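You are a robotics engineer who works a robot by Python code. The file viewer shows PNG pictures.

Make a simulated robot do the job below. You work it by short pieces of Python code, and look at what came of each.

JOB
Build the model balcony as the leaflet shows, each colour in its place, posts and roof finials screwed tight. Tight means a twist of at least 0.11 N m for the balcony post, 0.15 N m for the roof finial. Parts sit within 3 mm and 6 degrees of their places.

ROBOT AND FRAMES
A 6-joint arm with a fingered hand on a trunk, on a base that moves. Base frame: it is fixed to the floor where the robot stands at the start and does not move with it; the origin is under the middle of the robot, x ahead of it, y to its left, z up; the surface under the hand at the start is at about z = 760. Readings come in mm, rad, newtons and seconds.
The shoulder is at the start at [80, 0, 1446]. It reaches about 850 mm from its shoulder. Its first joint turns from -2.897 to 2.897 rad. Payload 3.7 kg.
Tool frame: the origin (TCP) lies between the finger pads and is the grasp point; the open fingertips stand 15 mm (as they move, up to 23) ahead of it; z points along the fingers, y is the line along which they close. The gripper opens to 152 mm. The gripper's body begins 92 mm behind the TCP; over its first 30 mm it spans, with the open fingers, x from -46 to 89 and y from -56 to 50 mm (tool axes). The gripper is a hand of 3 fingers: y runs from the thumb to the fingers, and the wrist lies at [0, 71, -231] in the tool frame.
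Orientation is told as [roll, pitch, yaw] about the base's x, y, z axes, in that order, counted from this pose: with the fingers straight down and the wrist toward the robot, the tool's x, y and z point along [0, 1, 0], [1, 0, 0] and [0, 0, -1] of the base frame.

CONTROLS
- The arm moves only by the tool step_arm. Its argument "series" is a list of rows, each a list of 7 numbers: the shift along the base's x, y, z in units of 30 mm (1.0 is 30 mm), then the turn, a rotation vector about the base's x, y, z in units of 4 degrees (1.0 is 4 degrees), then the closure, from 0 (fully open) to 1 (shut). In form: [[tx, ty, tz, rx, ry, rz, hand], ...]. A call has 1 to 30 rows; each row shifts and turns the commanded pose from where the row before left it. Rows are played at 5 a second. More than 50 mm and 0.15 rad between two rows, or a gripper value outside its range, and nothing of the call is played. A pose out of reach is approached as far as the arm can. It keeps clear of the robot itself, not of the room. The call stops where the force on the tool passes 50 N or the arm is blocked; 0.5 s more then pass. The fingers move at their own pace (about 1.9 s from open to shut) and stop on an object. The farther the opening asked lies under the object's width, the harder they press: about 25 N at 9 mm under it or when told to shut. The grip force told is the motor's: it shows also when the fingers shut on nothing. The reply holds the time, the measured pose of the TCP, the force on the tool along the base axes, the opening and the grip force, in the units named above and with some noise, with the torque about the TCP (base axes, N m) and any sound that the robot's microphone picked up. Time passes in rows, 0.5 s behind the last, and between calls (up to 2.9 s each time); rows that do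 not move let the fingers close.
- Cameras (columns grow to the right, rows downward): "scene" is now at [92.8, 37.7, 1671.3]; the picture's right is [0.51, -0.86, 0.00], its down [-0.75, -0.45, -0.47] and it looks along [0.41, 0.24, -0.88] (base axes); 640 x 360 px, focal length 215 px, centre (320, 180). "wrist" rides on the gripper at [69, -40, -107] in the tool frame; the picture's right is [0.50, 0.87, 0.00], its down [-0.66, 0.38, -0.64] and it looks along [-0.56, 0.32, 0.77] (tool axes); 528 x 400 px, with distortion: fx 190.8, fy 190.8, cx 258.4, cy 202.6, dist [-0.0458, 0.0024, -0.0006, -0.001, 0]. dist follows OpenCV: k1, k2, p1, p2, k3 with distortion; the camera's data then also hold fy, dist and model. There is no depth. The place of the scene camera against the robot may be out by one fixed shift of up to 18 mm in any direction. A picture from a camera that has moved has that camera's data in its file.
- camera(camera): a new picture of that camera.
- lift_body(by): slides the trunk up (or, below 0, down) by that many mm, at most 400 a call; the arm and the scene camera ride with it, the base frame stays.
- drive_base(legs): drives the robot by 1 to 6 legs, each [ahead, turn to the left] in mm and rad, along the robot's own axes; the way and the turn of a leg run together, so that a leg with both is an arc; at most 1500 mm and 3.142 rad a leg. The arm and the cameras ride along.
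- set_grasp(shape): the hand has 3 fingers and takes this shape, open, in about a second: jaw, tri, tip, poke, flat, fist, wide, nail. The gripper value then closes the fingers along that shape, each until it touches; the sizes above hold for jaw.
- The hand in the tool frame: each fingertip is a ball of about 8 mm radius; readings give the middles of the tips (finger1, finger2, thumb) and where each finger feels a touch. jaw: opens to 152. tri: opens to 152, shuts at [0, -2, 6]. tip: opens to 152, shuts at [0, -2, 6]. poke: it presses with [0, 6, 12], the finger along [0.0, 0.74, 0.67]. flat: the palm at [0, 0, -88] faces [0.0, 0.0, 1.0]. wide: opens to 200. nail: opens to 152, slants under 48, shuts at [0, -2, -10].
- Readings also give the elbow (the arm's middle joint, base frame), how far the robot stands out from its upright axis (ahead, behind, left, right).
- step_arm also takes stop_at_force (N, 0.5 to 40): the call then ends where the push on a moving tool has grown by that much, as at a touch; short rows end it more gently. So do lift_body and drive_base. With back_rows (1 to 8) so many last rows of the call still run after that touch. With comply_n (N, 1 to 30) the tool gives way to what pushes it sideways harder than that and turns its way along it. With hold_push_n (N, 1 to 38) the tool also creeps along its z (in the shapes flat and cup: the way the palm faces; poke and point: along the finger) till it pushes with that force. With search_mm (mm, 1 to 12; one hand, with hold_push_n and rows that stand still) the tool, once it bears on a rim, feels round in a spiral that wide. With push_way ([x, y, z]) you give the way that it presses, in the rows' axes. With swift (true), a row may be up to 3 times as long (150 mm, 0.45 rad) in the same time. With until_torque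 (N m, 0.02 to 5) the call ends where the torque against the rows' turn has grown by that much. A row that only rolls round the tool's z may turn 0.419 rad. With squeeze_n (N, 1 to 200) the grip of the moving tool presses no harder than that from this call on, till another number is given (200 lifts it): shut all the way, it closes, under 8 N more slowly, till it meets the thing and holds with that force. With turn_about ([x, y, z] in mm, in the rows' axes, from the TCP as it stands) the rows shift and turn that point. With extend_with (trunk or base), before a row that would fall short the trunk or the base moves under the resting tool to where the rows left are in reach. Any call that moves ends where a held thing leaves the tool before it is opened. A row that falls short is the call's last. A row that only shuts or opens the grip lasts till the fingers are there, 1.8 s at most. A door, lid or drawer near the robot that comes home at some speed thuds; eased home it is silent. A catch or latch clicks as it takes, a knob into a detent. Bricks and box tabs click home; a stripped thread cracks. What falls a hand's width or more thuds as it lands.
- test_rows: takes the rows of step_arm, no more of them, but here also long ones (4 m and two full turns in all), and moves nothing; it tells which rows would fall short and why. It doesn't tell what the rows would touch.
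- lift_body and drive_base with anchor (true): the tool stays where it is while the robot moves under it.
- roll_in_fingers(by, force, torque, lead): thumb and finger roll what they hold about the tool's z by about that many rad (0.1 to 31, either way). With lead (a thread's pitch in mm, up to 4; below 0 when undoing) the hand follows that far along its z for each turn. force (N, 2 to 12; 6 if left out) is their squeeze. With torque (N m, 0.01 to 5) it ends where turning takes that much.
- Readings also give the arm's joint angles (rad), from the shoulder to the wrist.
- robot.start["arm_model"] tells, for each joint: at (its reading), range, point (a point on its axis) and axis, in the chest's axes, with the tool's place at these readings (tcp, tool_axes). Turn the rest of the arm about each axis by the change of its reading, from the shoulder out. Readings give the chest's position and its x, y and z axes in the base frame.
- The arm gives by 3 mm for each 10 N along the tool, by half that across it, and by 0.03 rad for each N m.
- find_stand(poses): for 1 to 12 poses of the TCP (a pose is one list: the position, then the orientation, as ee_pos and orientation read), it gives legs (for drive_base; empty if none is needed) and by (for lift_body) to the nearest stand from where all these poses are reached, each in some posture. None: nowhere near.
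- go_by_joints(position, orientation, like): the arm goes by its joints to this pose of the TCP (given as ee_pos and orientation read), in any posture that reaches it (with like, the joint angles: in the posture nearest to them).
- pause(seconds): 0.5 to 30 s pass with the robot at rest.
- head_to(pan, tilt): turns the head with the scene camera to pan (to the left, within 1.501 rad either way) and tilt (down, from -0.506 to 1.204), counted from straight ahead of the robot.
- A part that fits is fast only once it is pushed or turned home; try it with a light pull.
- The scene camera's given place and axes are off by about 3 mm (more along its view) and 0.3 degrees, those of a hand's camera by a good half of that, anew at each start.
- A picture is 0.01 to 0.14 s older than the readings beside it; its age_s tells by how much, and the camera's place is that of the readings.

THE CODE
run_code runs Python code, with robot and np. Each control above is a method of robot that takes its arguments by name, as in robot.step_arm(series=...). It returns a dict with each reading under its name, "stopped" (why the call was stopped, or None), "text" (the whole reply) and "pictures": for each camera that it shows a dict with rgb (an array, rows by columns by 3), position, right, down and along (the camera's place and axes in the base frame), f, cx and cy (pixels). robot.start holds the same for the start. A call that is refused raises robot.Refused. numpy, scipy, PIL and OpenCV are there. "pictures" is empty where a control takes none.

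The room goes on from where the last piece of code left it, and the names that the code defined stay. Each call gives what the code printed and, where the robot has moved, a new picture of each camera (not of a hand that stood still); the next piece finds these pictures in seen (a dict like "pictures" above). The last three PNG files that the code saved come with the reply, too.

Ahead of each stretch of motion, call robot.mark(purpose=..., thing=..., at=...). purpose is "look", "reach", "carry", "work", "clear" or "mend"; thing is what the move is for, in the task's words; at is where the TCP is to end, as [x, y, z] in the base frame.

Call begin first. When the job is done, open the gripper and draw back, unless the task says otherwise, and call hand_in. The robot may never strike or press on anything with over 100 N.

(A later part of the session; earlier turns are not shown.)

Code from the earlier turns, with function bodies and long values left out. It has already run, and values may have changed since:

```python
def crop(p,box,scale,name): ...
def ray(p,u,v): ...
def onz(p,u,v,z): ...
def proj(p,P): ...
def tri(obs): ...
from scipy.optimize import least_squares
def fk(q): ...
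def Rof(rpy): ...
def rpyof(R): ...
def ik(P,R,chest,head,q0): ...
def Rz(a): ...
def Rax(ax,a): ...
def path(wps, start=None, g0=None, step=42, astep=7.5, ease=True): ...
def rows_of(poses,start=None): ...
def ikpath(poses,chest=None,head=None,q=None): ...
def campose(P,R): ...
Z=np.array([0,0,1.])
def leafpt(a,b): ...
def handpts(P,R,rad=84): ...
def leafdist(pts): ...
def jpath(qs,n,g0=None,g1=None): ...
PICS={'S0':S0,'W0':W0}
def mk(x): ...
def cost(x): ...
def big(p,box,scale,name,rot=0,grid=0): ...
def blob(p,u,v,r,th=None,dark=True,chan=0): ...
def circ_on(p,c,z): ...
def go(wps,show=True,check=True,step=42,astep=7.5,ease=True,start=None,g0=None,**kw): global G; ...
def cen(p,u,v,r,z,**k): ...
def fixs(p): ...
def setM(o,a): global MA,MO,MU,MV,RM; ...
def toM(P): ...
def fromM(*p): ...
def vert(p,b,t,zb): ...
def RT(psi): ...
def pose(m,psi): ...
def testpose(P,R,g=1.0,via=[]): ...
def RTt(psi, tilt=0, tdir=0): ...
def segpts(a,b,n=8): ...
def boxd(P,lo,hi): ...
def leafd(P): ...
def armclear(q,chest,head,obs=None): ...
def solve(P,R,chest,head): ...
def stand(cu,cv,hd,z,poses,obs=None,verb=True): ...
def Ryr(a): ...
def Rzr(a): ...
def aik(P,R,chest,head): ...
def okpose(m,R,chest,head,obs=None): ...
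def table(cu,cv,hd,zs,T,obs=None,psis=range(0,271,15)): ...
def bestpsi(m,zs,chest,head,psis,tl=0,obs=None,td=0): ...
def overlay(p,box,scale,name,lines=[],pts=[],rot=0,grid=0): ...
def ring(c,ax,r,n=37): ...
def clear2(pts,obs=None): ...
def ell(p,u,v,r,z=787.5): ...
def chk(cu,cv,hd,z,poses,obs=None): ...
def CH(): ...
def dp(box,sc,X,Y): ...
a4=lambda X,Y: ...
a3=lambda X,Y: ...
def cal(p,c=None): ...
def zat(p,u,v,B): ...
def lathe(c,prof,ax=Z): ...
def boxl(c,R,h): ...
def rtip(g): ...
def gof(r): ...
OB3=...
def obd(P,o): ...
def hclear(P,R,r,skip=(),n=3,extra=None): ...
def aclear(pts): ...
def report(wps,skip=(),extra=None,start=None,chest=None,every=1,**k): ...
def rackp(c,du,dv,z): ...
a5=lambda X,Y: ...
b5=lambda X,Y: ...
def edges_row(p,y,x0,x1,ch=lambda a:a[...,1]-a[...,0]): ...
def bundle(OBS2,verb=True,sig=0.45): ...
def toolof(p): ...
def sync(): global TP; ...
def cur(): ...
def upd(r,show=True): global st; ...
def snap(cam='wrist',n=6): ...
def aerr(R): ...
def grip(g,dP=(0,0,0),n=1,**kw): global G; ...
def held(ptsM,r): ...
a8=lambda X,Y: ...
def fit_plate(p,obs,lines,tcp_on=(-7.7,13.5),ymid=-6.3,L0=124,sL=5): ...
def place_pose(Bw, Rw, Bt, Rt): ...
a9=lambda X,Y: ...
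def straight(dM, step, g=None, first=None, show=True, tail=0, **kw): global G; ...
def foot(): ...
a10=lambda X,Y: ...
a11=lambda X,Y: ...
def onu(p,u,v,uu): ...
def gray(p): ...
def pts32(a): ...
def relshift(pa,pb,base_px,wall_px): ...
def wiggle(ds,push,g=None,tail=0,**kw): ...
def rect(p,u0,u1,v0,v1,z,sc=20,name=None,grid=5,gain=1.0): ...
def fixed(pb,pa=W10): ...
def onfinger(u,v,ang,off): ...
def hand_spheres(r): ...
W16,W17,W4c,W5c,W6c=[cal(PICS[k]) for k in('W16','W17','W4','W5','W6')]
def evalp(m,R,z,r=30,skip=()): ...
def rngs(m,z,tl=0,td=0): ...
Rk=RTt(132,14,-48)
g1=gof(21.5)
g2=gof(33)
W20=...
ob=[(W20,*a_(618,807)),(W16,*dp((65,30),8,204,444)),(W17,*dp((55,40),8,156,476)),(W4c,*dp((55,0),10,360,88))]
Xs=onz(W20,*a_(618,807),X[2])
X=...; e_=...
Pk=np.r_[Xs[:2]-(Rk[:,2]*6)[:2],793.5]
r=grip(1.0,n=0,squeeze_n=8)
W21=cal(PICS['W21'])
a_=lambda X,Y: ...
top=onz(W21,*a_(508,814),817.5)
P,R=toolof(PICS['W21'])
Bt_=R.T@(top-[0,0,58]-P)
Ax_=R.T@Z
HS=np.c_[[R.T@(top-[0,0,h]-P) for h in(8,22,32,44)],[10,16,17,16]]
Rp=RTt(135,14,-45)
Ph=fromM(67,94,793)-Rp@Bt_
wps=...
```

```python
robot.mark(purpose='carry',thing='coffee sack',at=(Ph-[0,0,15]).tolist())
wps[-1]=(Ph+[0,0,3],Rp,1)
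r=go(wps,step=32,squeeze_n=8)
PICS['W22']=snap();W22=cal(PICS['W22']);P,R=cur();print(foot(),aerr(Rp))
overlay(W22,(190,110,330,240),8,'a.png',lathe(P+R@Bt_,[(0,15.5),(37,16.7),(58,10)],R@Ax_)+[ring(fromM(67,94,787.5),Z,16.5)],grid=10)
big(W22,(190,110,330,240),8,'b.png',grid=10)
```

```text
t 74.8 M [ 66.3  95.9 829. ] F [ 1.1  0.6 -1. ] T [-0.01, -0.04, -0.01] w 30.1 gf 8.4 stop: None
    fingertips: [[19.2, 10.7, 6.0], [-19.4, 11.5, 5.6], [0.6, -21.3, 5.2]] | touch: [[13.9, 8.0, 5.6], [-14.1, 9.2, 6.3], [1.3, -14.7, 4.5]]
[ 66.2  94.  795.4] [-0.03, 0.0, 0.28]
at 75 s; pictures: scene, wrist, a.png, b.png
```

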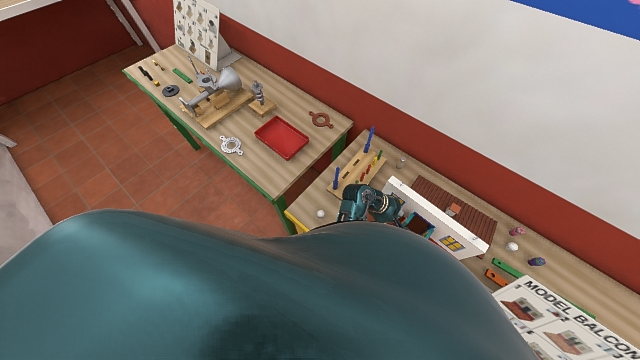

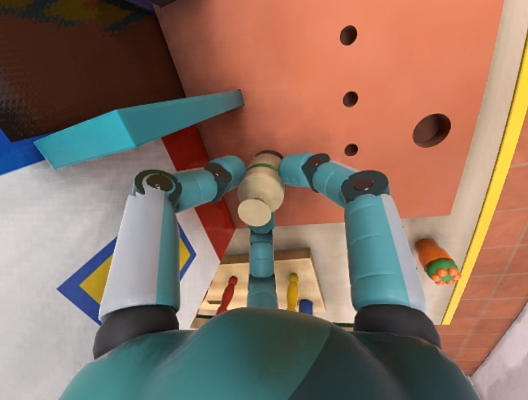

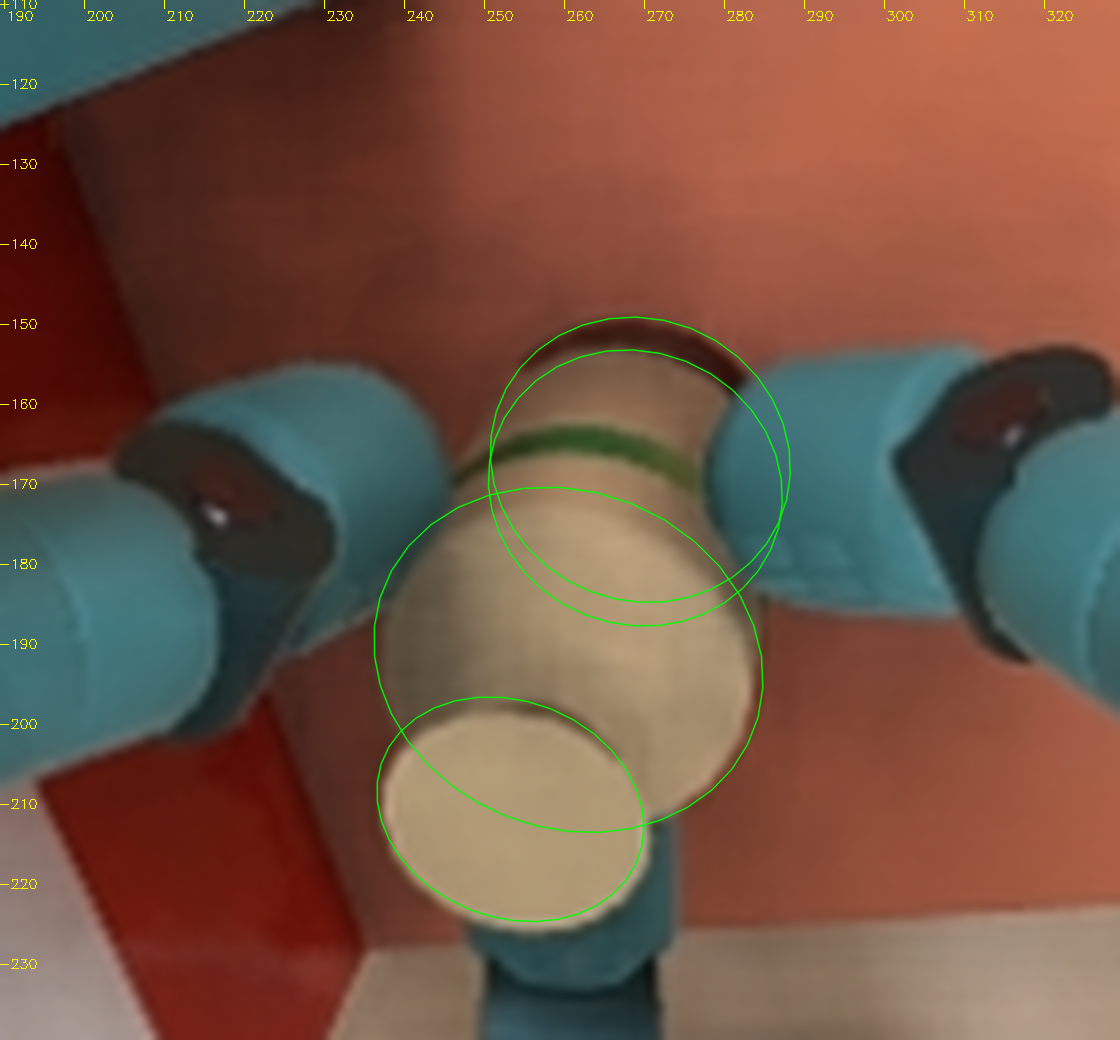

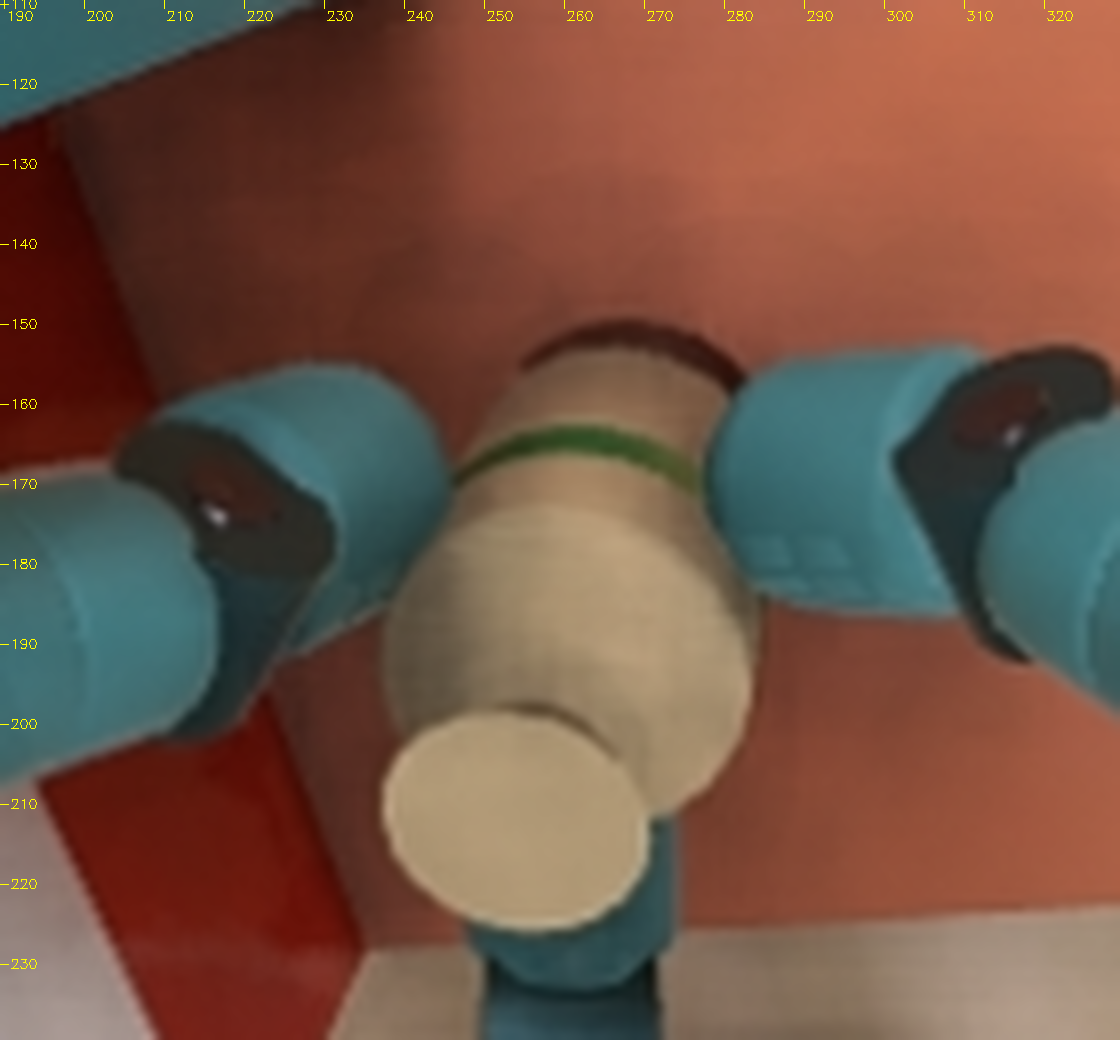

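```python
r=straight([0,0,-18],3,first=[0.3,0.6,-4],stop_at_force=3)
print(foot());PICS['W23']=snap();big(PICS['W23'],(190,110,330,240),8,'b.png',grid=10)
```

```text
t 77.1 M [ 66.4  95.9 808. ] F [0.8 0.  0.8] T [0.01, -0.0, 0.02] w 30.4 gf 8.2 stop: stopped in row 7: the force on the tool changed by as much as was asked; the commanded pose now lies on the row's line, as far along as the tool got
    fingertips: [[19.0, 11.2, 4.7], [-19.2, 10.6, 5.0], [0.6, -21.3, 5.2]] | touch: [[13.9, 8.1, 5.7], [-14.0, 9.1, 5.9], [1.2, -16.4, 3.9]] | stopped in row 7: the force on the tool changed by as much as was asked; the commanded pose now lies on the row's line, as far along as the tool got
[ 66.3  94.  774.4]
at 77 s; pictures: scene, wrist, b.png
```

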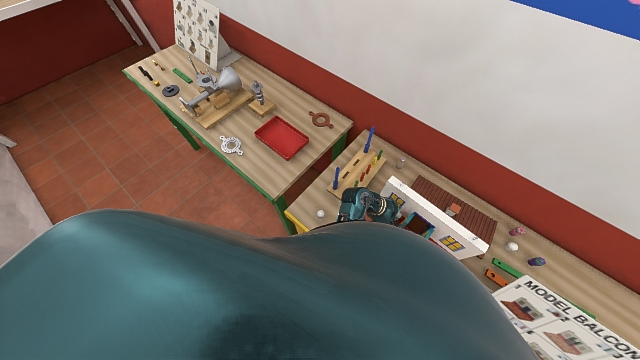

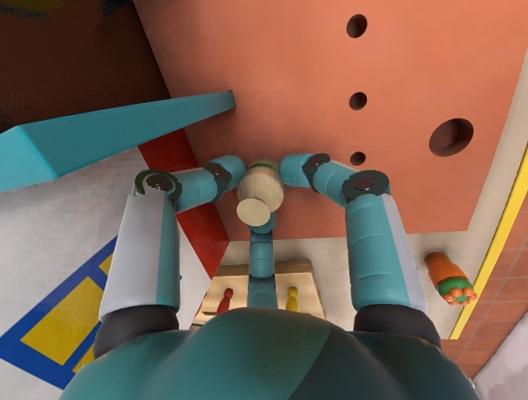

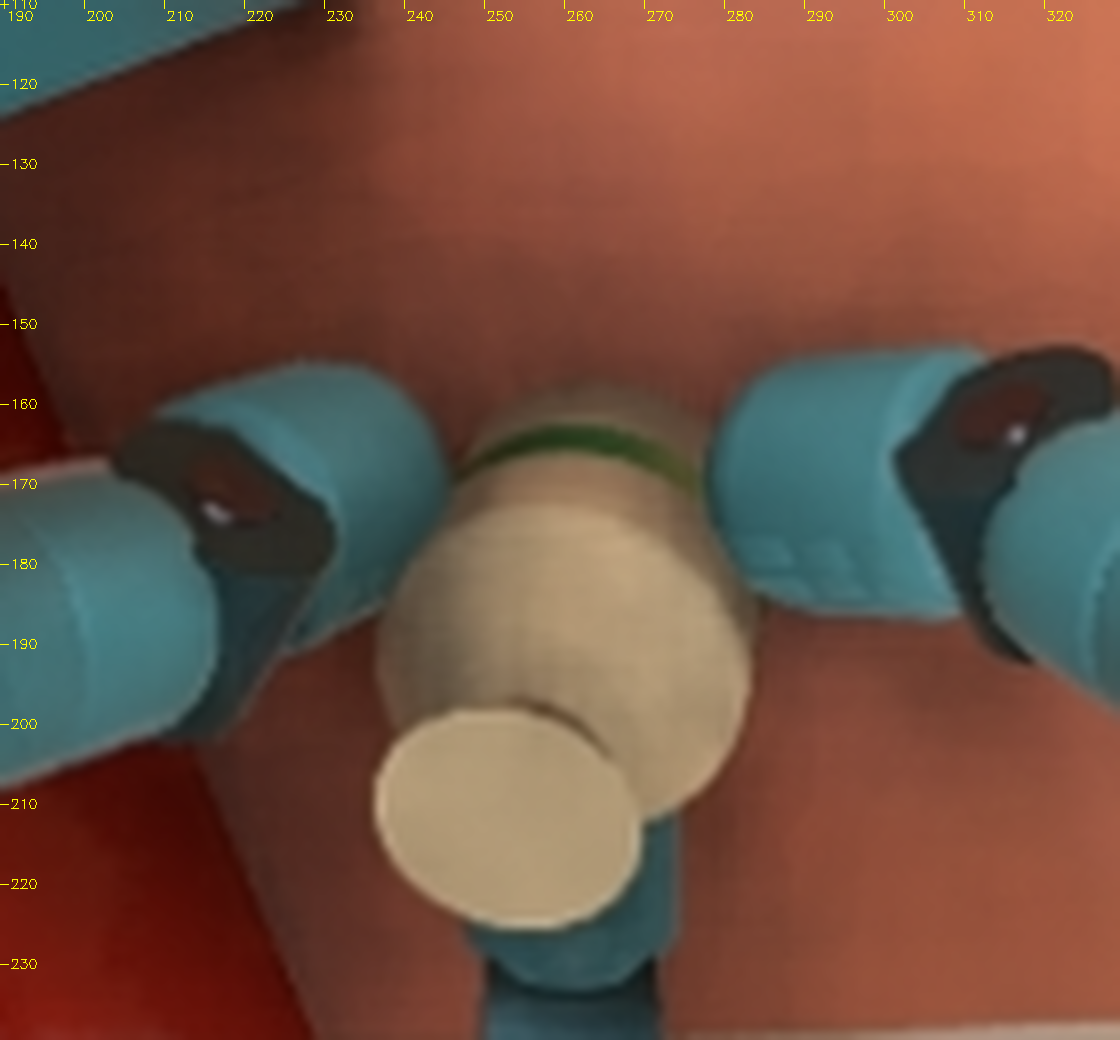

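```python
OB3['sackP']=('c',(67,94),16.5,775,834)
Rk=RTt(135,14,75);Pk=fromM(338,186,795);Pk=Pk-np.r_[(Rk[:,2]*6)[:2],0]
P,R=cur();g1=gof(27);g2=gof(31)
wps=[(P+RM@[-4,4,36],R,g1),(fromM(52,150,885),R,g2),(fromM(70,215,910),RTt(135,11,-25),g2),(fromM(170,245,925),RTt(135,9,15),g2),(fromM(280,215,932),RTt(135,12,60),g2),(Pk+[0,0,132],Rk,g2)]
report(wps,g0=g1,step=36)
c=CH()[0];report([(Pk,Rk,g2)],start=(Pk+[0,0,42],Rk),chest=np.r_[c[:2],1249],g0=g2,step=16)
```

```text
[ 64.7  97.3 828.7] lim 0.51 e91 (121, 'wall') [(-1, 'sackP', 'f2_2'), (10, 'wall', 'f2_1')]
[ 58.5 108.2 857.6] lim 0.41 e96 (144, 'wall') [(15, 'sackP', 'f0_2'), (15, 'wall', 'f2_1')]
[ 51.6 139.7 879.2] lim 0.28 e111 (153, 'post1') [(22, 'wall', 'f2_1'), (33, 'wsL', 'f2_1')]
[ 56.5 170.7 894.9] lim 0.21 e133 (157, 'post1') [(17, 'wall', 'f2_1'), (24, 'wsL', 'f2_1')]
[ 66.3 204.6 906.8] lim 0.16 e155 (161, 'post1') [(8, 'wall', 'f2_1'), (32, 'post1', 'f1_1')]
[ 81.8 228.5 914.2] lim 0.16 e176 (161, 'post1') [(18, 'wall', 'f2_1'), (26, 'post1', 'f1_1')]
[117.2 242.4 919.7] lim 0.20 e206 (154, 'post1') [(31, 'wall', 'f2_1'), (51, 'post1', 'f1_1')]
[157.6 246.2 923.8] lim 0.27 e235 (151, 'post1') [(43, 'wsL', 'cam'), (54, 'wall', 'cam')]
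[190.5 241.1 927. ] lim 0.33 e258 (149, 'wsL') [(42, 'wsL', 'cam'), (50, 'wall', 'f0_1')]
[225.  232.8 929.8] lim 0.39 e282 (133, 'wsL') [(45, 'wall', 'f0_1'), (58, 'wsL', 'cam')]
[259.9 222.2 931.6] lim 0.47 e307 (122, 'wsL') [(58, 'wall', 'f0_1'), (60, 'post2', 'f1_1')]
[292.9 209.5 931.7] lim 0.56 e331 (118, 'wsL') [(72, 'post2', 'f1_1'), (82, 'g2', 'f1_2')]
[324.  193.  928.9] lim 0.53 e356 (124, 'wsL') [(91, 'churn', 'f2_2'), (92, 'g2', 'f1_2')]
[337.6 184.6 927. ] lim 0.40 e368 (132, 'wsL') [(90, 'churn', 'f0_2'), (100, 'g2', 'f1_2')]
[337.6 184.6 829.3] lim 0.37 e367 (40, 'wsL') [(8, 'churn', 'f0_2'), (51, 'table', 'f0_2')]
[337.6 184.6 815.3] lim 0.31 e368 (34, 'wsL') [(8, 'churn', 'f1_2'), (37, 'table', 'f0_2')]
[337.6 184.6 801.3] lim 0.24 e369 (29, 'wsL') [(8, 'churn', 'f1_2'), (23, 'table', 'f0_2')]
[337.6 184.6 795. ] lim 0.20 e371 (27, 'wsL') [(8, 'churn', 'f1_2'), (17, 'table', 'f0_2')]
at 77 s; pictures: none, as the robot has not moved
```

```python
wps=[(P+RM@[-3,3,40],R,g1),(fromM(42,150,885),R,g2),(fromM(58,215,912),RTt(135,13,-35),g2),(fromM(165,248,925),RTt(135,9,10),g2),(fromM(280,215,932),RTt(135,12,60),g2),(Pk+[0,0,132],Rk,g2)]
report(wps,g0=g1,step=36,every=2)
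robot.mark(purpose='clear',thing='coffee sack',at=wps[0][0].tolist())
r=grip(g1,n=0)
robot.mark(purpose='reach',thing='milk churn',at=Pk.tolist())
r=go(wps,step=36)
if r and not r['stopped']:
    r=upd(robot.lift_body(by=-90));print(CH())
    PICS['W24']=snap();W24=cal(PICS['W24'])
    overlay(W24,(190,100,330,230),8,'a.png',lathe(fromM(338,186,0),[(759,14),(799,14),(820,11)]),grid=10)
```

```text
[ 65.6  96.7 828.7] lim 0.52 e91 (121, 'wall') [(0, 'sackP', 'f2_2'), (9, 'wall', 'f2_1')]
[ 45.4 132.2 875.7] lim 0.29 e102 (157, 'post1') [(28, 'wall', 'f2_1'), (35, 'sackP', 'f2_2')]
[ 51.4 194.7 905.5] lim 0.15 e143 (163, 'post1') [(22, 'wall', 'f2_1'), (38, 'post1', 'f1_1')]
[ 89.6 239.4 918.6] lim 0.15 e187 (158, 'post1') [(26, 'post1', 'f1_1'), (30, 'wall', 'f2_1')]
[164.6 248.1 925. ] lim 0.28 e241 (151, 'post1') [(44, 'wsL', 'cam'), (55, 'wall', 'cam')]
[229.4 232.1 930.2] lim 0.40 e286 (132, 'wsL') [(46, 'wall', 'f0_1'), (62, 'wsL', 'cam')]
[294.5 208.8 931.6] lim 0.57 e332 (118, 'wsL') [(73, 'post2', 'f1_1'), (82, 'g2', 'f1_2')]
[337.6 184.6 927. ] lim 0.40 e368 (132, 'wsL') [(90, 'churn', 'f0_2'), (100, 'g2', 'f1_2')]
t 78.4 M [ 66.2  95.9 807.8] F [-0.2  0.4  0. ] T [-0.02, -0.02, 0.01] w 38.8 gf 0.1 stop: None
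    mean force: [0.31, 0.21, 0.46] | fingertips: [[22.6, 13.2, 5.9], [-22.5, 13.3, 5.9], [-0.4, -27.2, 6.2]]
t 81.8 M [338.6 183.3 928.1] F [-0.8 -0.6 -0.4] T [0.02, 0.03, 0.03] w 47.9 gf 0.1 stop: None
    fingertips: [[27.3, 16.0, 6.0], [-27.3, 16.3, 6.0], [-0.5, -31.0, 5.6]]
t 83.5 M [337.9 182.4 839. ] F [0.3 0.2 0.2] T [0.01, 0.03, -0.01] w 47.9 gf 0.0 stop: None
    fingertips: [[27.3, 16.0, 6.0], [-27.3, 16.3, 6.0], [-0.5, -31.0, 5.6]]
(array([ 170.8,   51. , 1249.9]), 0.5916360262890832)
at 83 s; pictures: scene, wrist, a.png
```

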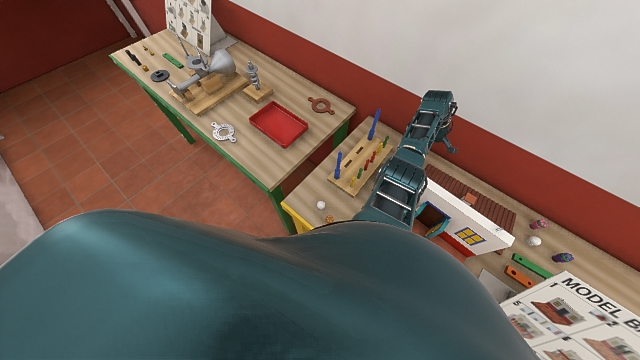

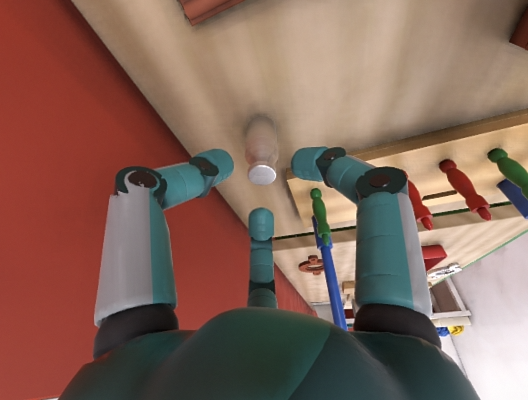

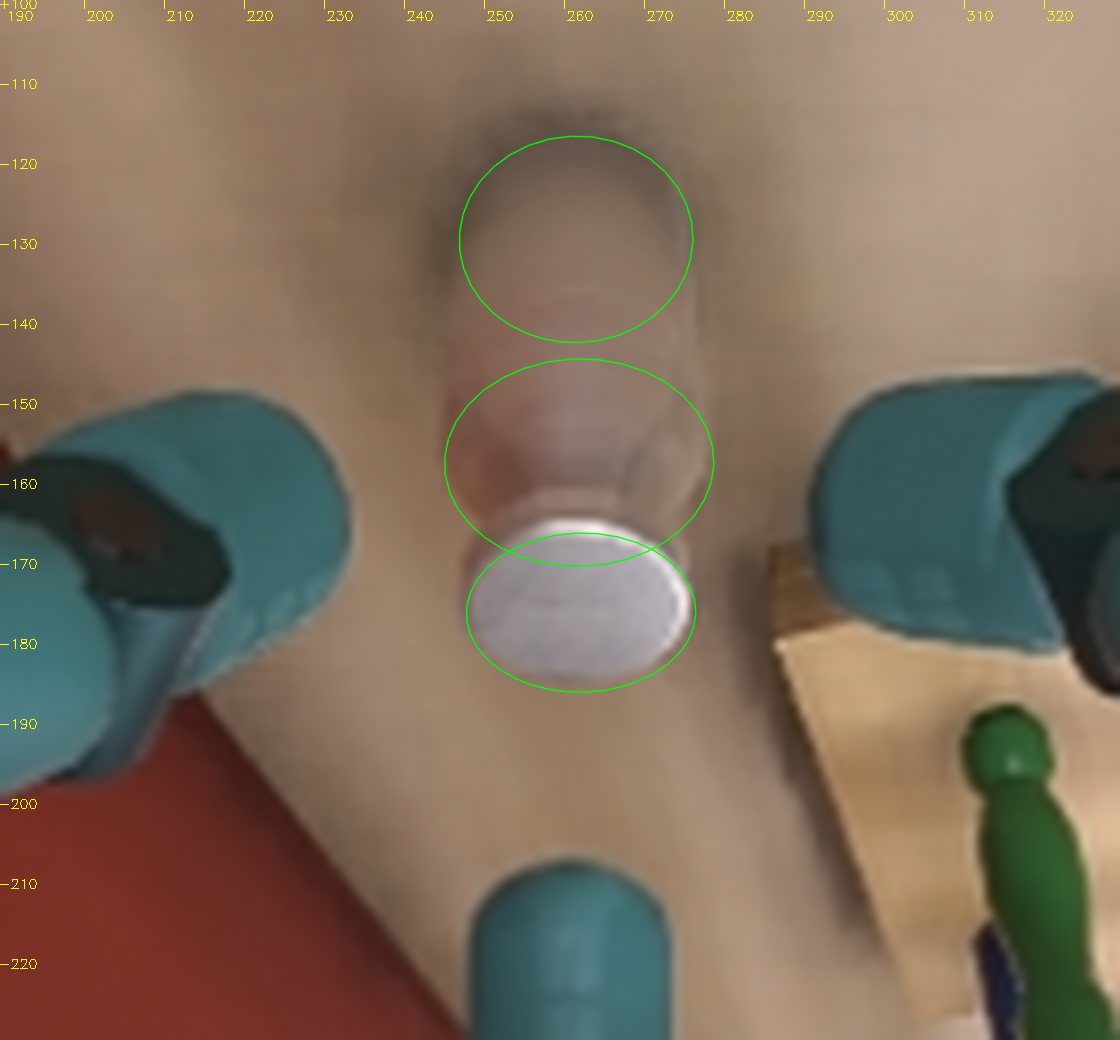

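```python
a_=lambda X,Y:dp((190,100),8,X,Y)
Xc=onz(W24,*a_(578,600),819.3);print(toM(Xc))
Pk=np.r_[Xc[:2]-(Rk[:,2]*6)[:2],795.5]
r=go([(Pk+[0,0,25],Rk,g2),(Pk,Rk,g2)],step=16)
r=grip(1.0,n=0,squeeze_n=8)
PICS['W25']=snap();big(PICS['W25'],(190,100,330,230),8,'a.png',grid=10)
```

```text
[337.8 184.4 819.3]
t 84.6 M [338.  184.3 794.6] F [-0.1 -0.3  0.3] T [-0.02, 0.03, -0.01] w 47.9 gf 0.0 stop: None
    fingertips: [[27.3, 16.0, 6.0], [-27.3, 16.3, 6.0], [-0.5, -31.0, 5.6]]
t 86.1 M [337.9 184.4 794.3] F [-0.3  0.6  0.2] T [0.0, 0.01, -0.01] w 26.6 gf 6.0 stop: None
    mean force: [-0.09, -0.04, 0.18] | fingertips: [[17.0, 10.2, 5.6], [-18.3, 10.8, 5.3], [0.2, -21.3, 6.7]] | touch: [[12.8, 6.6, 6.6], [-13.0, 7.1, 3.8], [0.4, -14.6, 5.6]]
at 86 s; pictures: scene, wrist, a.png
```

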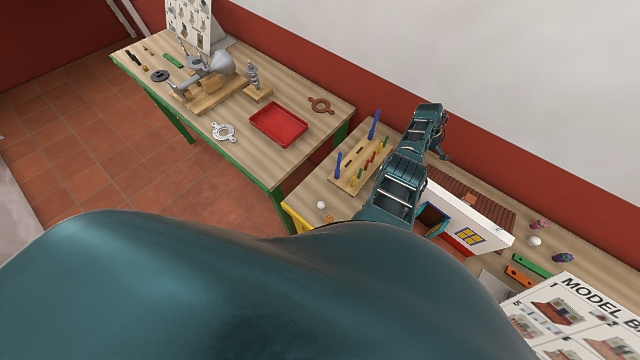

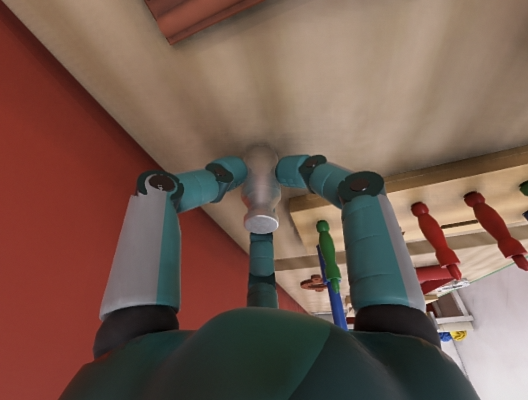

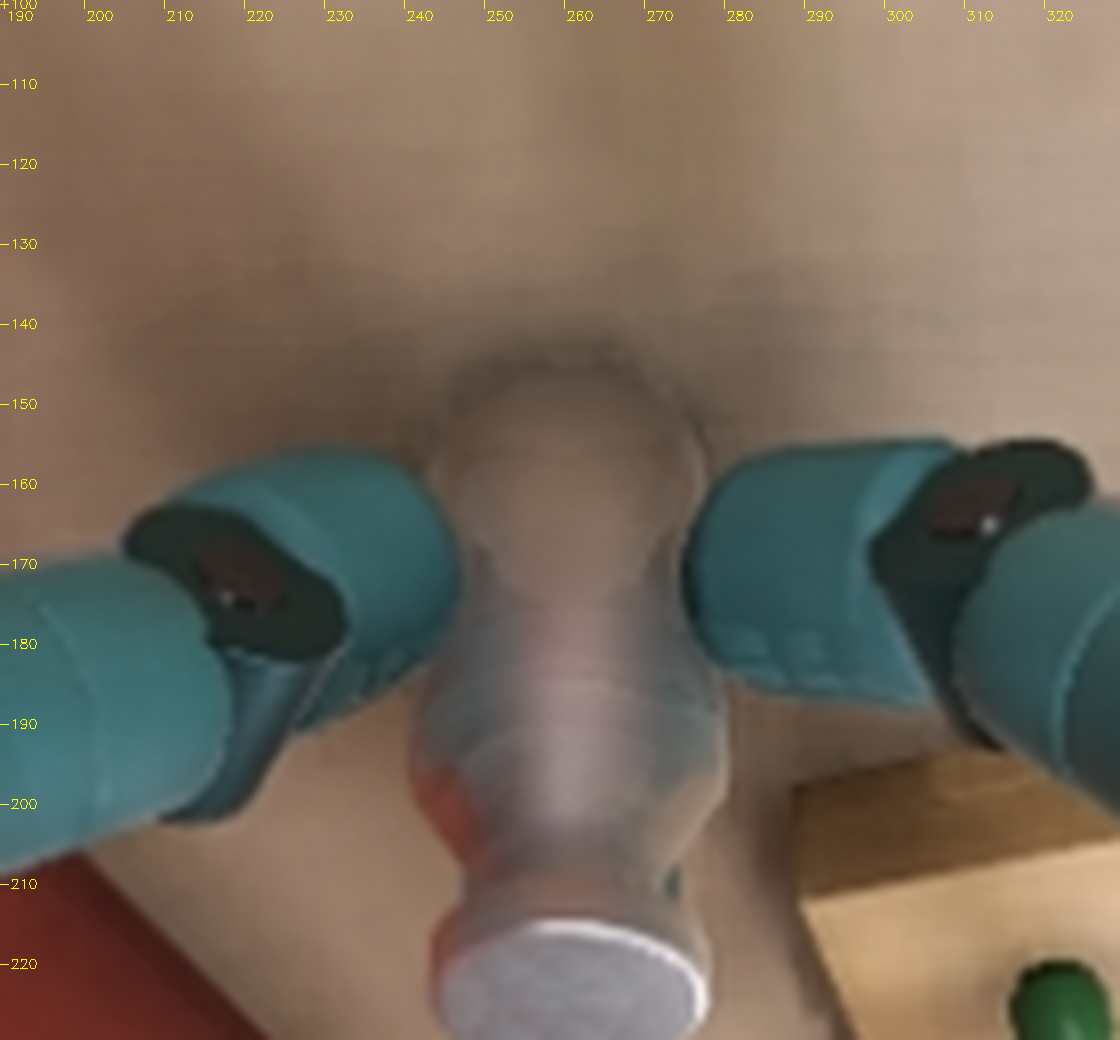

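```python
W25=cal(PICS['W25']);P,R=toolof(PICS['W25'])
top=onz(W25,*a_(572,995),819.3);print(toM(top))
ctr=P+R@[-.3,-.1,6];print(toM(ctr))
Bt_=R.T@(np.r_[ctr[:2],759.5]-P);Ax_=R.T@Z
HS=np.c_[[Bt_+Ax_*h for h in(13,25,35,50)],[14,14,14,11]]
del OB3['churn']
Rp=RTt(105,14,45);Ph=fromM(66.2,-95.6,796)-Rp@Bt_
c=CH()[0];c2=np.r_[c[:2],1350]
wps=[(fromM(270,125,970),RTt(138,14,60),1),(fromM(175,35,1018),RTt(135,14,45),1),(fromM(85,-45,1012),RTt(120,16,35),1),(fromM(50,-98,935),RTt(108,15,42),1),(Ph+RM@[-6,-4,35],Rp,1),(Ph,Rp,1)]
report(wps,extra=HS,step=36,chest=c2,start=(P+[0,0,100],R))
```

```text
[338.  183.4 819.3]
[338.5 185.9 788.6]
[327.8 175.9 908.8] lim 0.42 e355 (119, 'wsL') [(88, 'g2', 'held'), (103, 'roof', 'held')]
[308.6 159.4 933.2] lim 0.65 e332 (116, 'wsL') [(106, 'wall', 'f0_1'), (109, 'g2', 'held')]
[288.5 141.7 954.5] lim 0.54 e314 (120, 'wsL') [(90, 'wall', 'f0_1'), (94, 'wsL', 'f0_1')]
[267.5 122.7 971.8] lim 0.46 e298 (128, 'wsL') [(77, 'wall', 'f0_1'), (78, 'wsL', 'f0_1')]
[245.3 102.  988. ] lim 0.37 e284 (138, 'wsL') [(70, 'wall', 'f0_1'), (72, 'wsL', 'f0_1')]
[ 222.1   79.6 1003. ] lim 0.29 e272 (151, 'wsL') [(65, 'wall', 'f0_1'), (76, 'wsL', 'f0_1')]
[ 198.1   56.6 1014. ] lim 0.23 e258 (165, 'wsL') [(55, 'wall', 'held'), (82, 'wsL', 'held')]
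[ 173.7   33.8 1018. ] lim 0.19 e242 (174, 'shL') [(38, 'wall', 'held'), (86, 'wsL', 'held')]
[ 146.4   10.7 1017.4] lim 0.14 e223 (181, 'shL') [(25, 'wall', 'held'), (92, 'shL', 'held')]
[ 117.9  -12.6 1015.9] lim 0.11 e203 (192, 'shL') [(22, 'wall', 'held'), (84, 'wsR', 'f2_1')]
[  93.4  -35.2 1013.4] lim 0.09 e185 (193, 'base') [(27, 'wall', 'held'), (68, 'wsR', 'f2_1')]
[  76.3  -57.1 1006.3] lim 0.08 e172 (194, 'base') [(34, 'wall', 'held'), (57, 'wsR', 'f2_1')]
[ 60.7 -80.8 980.6] lim 0.15 e152 (196, 'base') [(42, 'wall', 'held'), (48, 'wsR', 'f2_1')]
[ 50.9 -96.5 946.8] lim 0.25 e134 (201, 'base') [(45, 'wall', 'f1_1'), (50, 'shR', 'held')]
[ 51.4 -98.5 914.9] lim 0.35 e124 (178, 'wsR') [(33, 'wall', 'f1_1'), (43, 'shR', 'f1_2')]
[  56.7 -100.2  879.9] lim 0.46 e119 (147, 'wsR') [(25, 'wall', 'f1_1'), (30, 'shR', 'f1_1')]
[ 61.9 -99.2 845.9] lim 0.57 e115 (121, 'wsR') [(20, 'shR', 'f1_1'), (20, 'wall', 'f1_1')]
[ 64.7 -96.7 830.8] lim 0.62 e114 (111, 'wall') [(7, 'base', 'held'), (17, 'shR', 'f1_1')]
at 86 s; pictures: none, as the robot has not moved
```

```python
robot.mark(purpose='carry',thing='milk churn',at=(Ph-[0,0,20]).tolist())
r=upd(robot.lift_body(by=100))
r=go(wps,step=36)
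PICS['W26']=snap();W26=cal(PICS['W26']);P,R=cur();print(foot(),aerr(Rp))
overlay(W26,(190,110,330,250),8,'a.png',lathe(P+R@Bt_,[(0,14),(40,14),(60,11)],R@Ax_)+[ring(fromM(66.2,-95.6,787.5),Z,14.5)],grid=10)
big(W26,(190,110,330,250),8,'b.png',grid=10)
```

```text
t 87.9 M [336.9 185.4 892.9] F [-0.1  0.6 -0.6] T [-0.03, 0.03, -0.01] w 25.2 gf 8.4 stop: None
    fingertips: [[17.0, 10.2, 5.6], [-18.4, 10.1, 6.0], [0.2, -20.6, 6.1]] | touch: [[11.9, 7.3, 5.7], [-13.1, 6.7, 4.9], [0.1, -14.0, 6.3]]
t 91.9 M [ 65.4 -98.  833.6] F [-0.3 -0.8 -1.3] T [-0.02, 0.04, 0.0] w 25.4 gf 7.3 stop: None
    fingertips: [[16.0, 9.9, 5.0], [-18.4, 10.1, 6.0], [0.2, -20.6, 6.1]] | touch: [[11.3, 5.8, 6.3], [-13.6, 6.3, 4.2], [0.5, -15.3, 6.4]]
[ 67.  -96.6 798.8] [0.43, -0.25, 0.28]
at 92 s; pictures: scene, wrist, a.png, b.png
```

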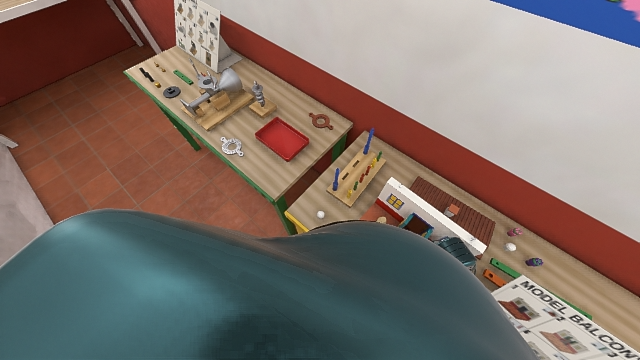

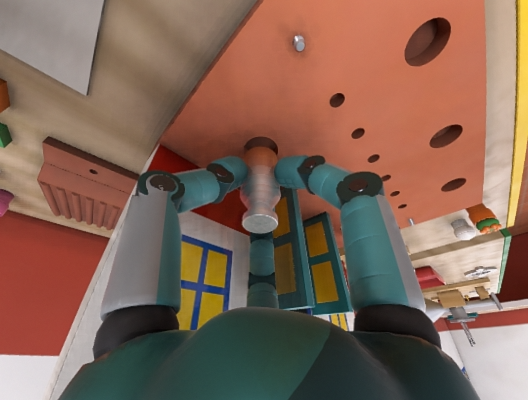

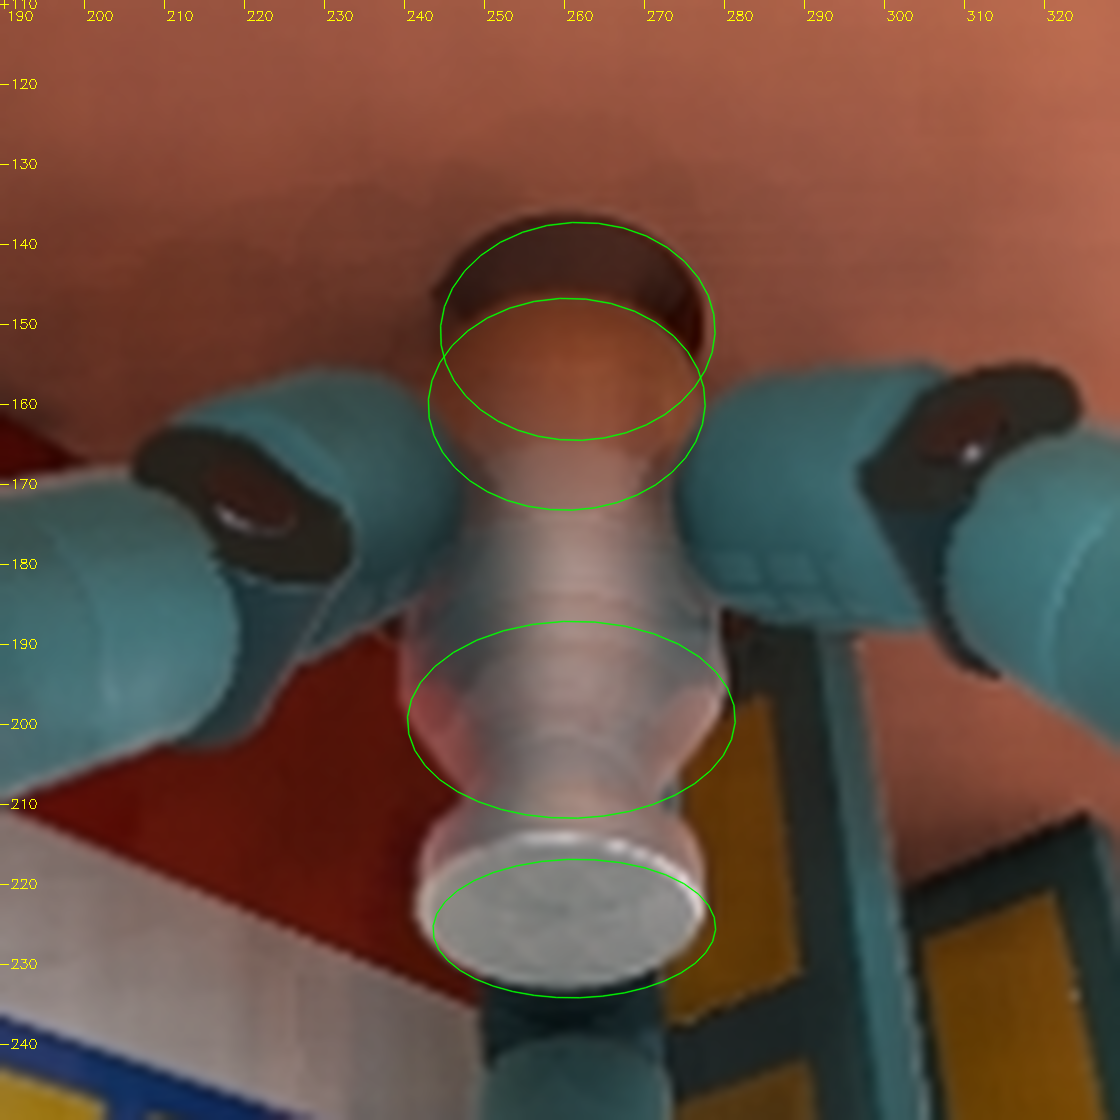

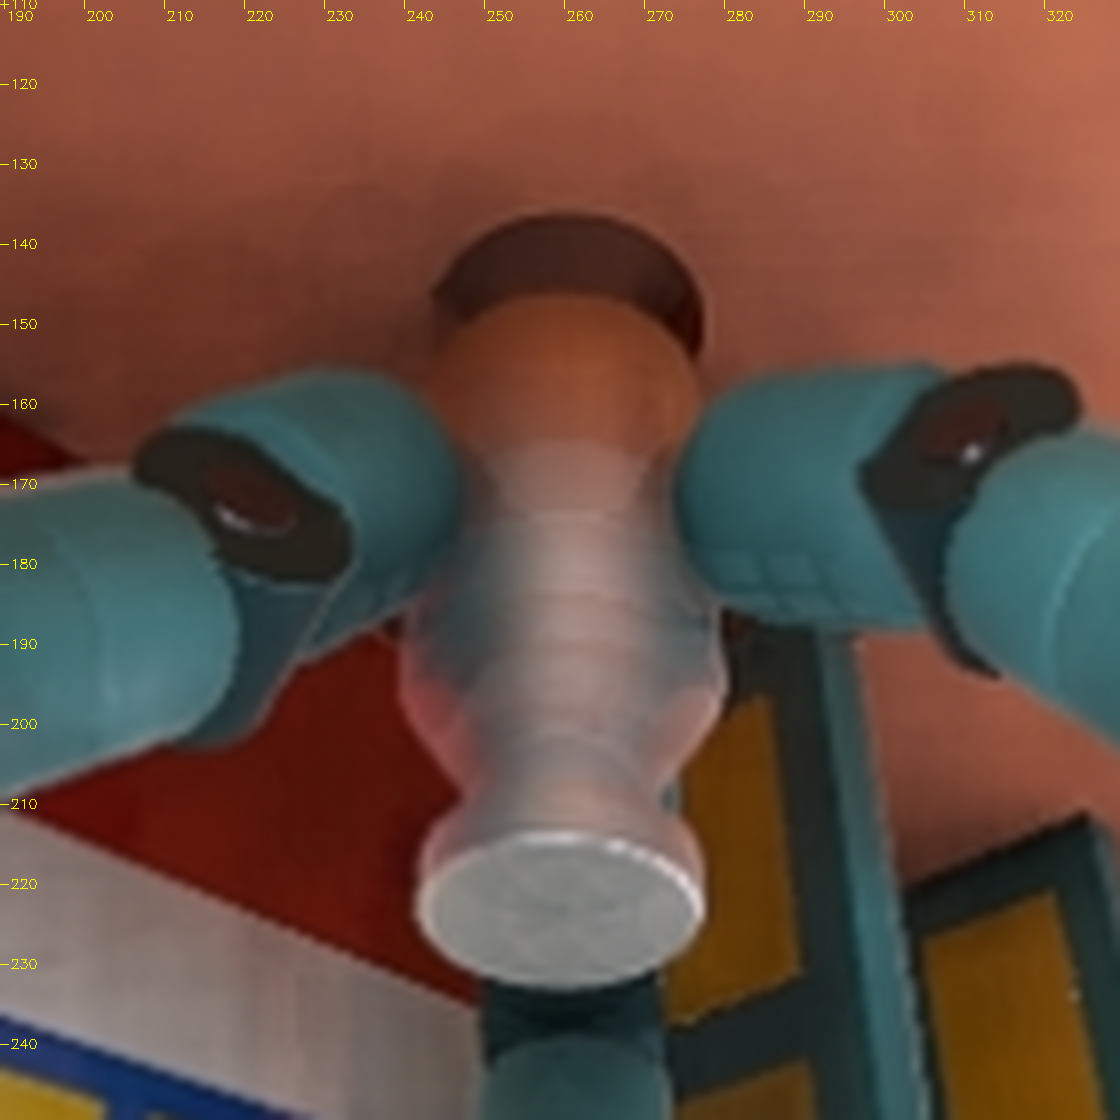

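```python
def arcfit(p,pts,z,r=None):
    Q=np.array([toM(onz(p,*x,z))[:2] for x in pts]);o=toM(p['position'])[:2];m=Q.mean(0);c0=m+(m-o)/np.linalg.norm(m-o)*(r or 8)*.6
    f=lambda x:np.linalg.norm(Q-x[:2],axis=1)-(r or x[2])
    x=least_squares(f,np.r_[c0,r or 10]).x;return x[:2],(r or x[2]),float(np.std(f(x)))
a_=lambda X,Y:dp((190,110),8,X,Y)
h=arcfit(W26,[a_(*x) for x in[(433,290),(462,250),(500,225),(565,213),(630,225),(680,262),(703,310),(703,335)]],787.5,14.5)
fz=foot()[2]
f=arcfit(W26,[a_(*x) for x in[(452,325),(490,306),(562,291),(620,301),(665,326),(695,358)]],fz,14)
print(h,f,foot())
d=h[0]-f[0]
r=straight([0,0,-19],3,first=[d[0],d[1],-7],stop_at_force=3)
print(foot());PICS['W27']=snap();big(PICS['W27'],(190,110,330,250),8,'b.png',grid=10)
```

```text
(array([ 66.4, -97.3]), 14.5, 0.06522829239339165) (array([ 66.7, -97.8]), 14, 0.23072262246528386) [ 67.  -96.6 798.8]
t 94.2 M [ 64.8 -96.5 809.5] F [-0.3  0.6  0.1] T [0.0, 0.0, 0.02] w 25.4 gf 8.4 stop: stopped in row 8: the force on the tool changed by as much as was asked; the commanded pose now lies on the row's line, as far along as the tool got
    fingertips: [[17.5, 9.8, 6.3], [-18.4, 10.1, 6.0], [0.1, -20.7, 4.6]] | touch: [[12.0, 5.8, 5.6], [-12.5, 6.3, 5.5], [0.4, -13.8, 5.6]] | stopped in row 8: the force on the tool changed by as much as was asked; the commanded pose now lies on the row's line, as far along as the tool got
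[ 66.4 -95.2 774.7]
at 94 s; pictures: scene, wrist, b.png
```

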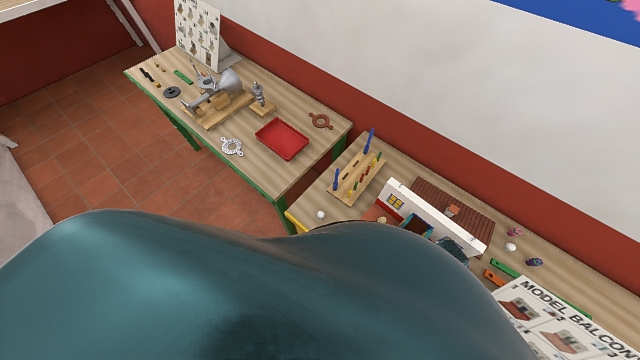

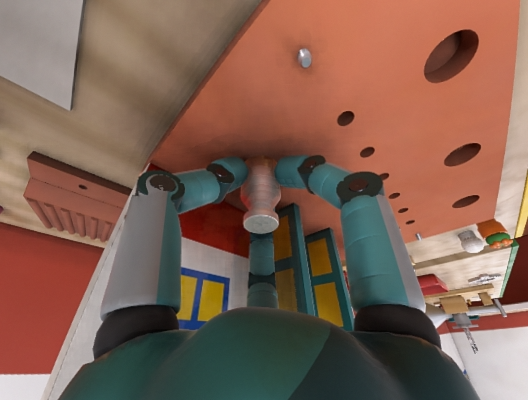

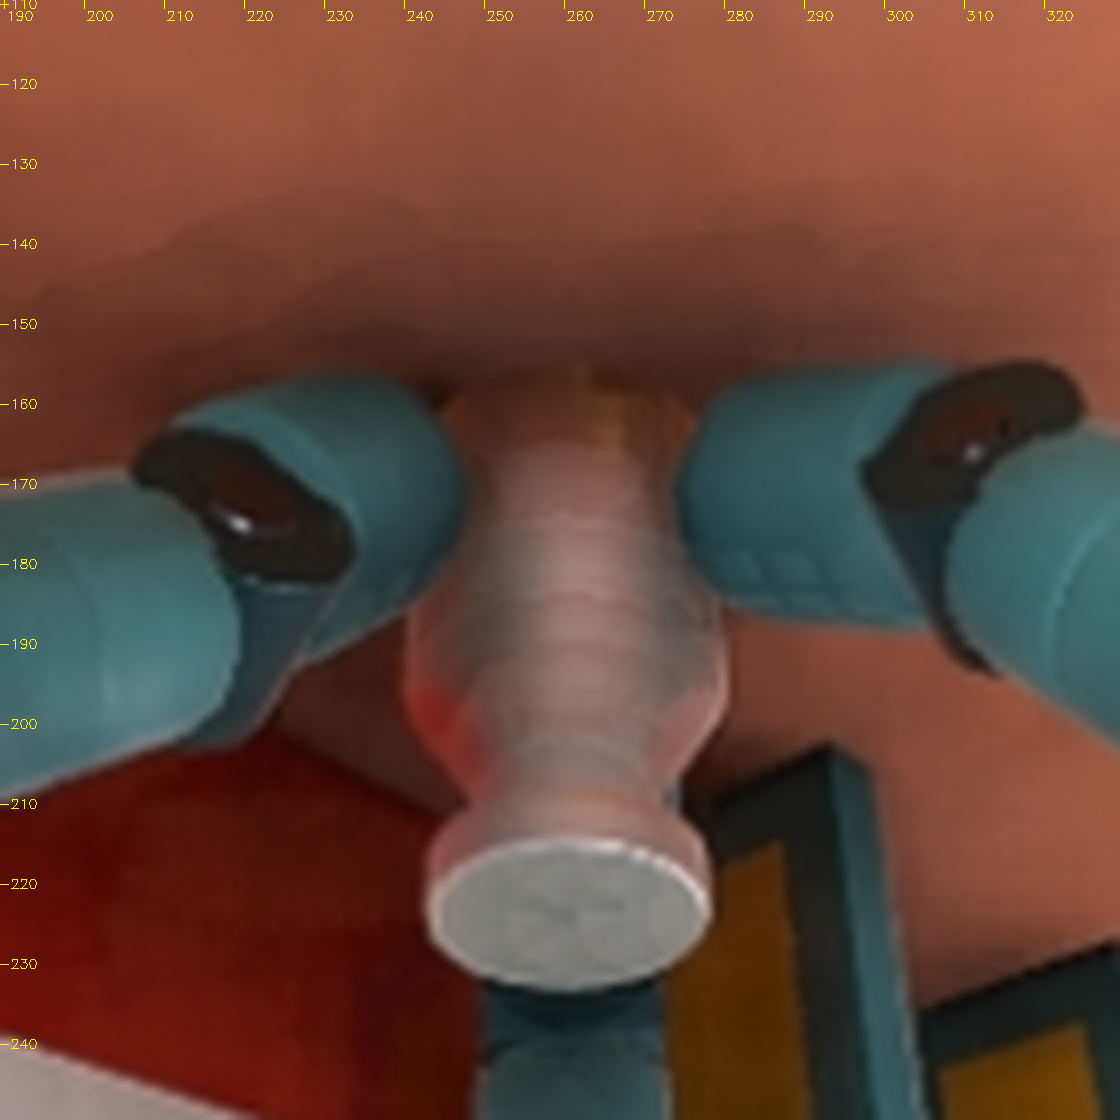

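```python
OB3['churnP']=('c',(66.3,-95.6),14,775,836)
big(PICS['W27'],(285,38,325,78),16,'a.png',grid=5)
big(PICS['W18'],(70,210,115,258),16,'b.png',grid=5)
big(PICS['W9'],(500,52,528,92),16,'c.png',grid=5)
```

```text
at 94 s; pictures: a.png, b.png, c.png
```

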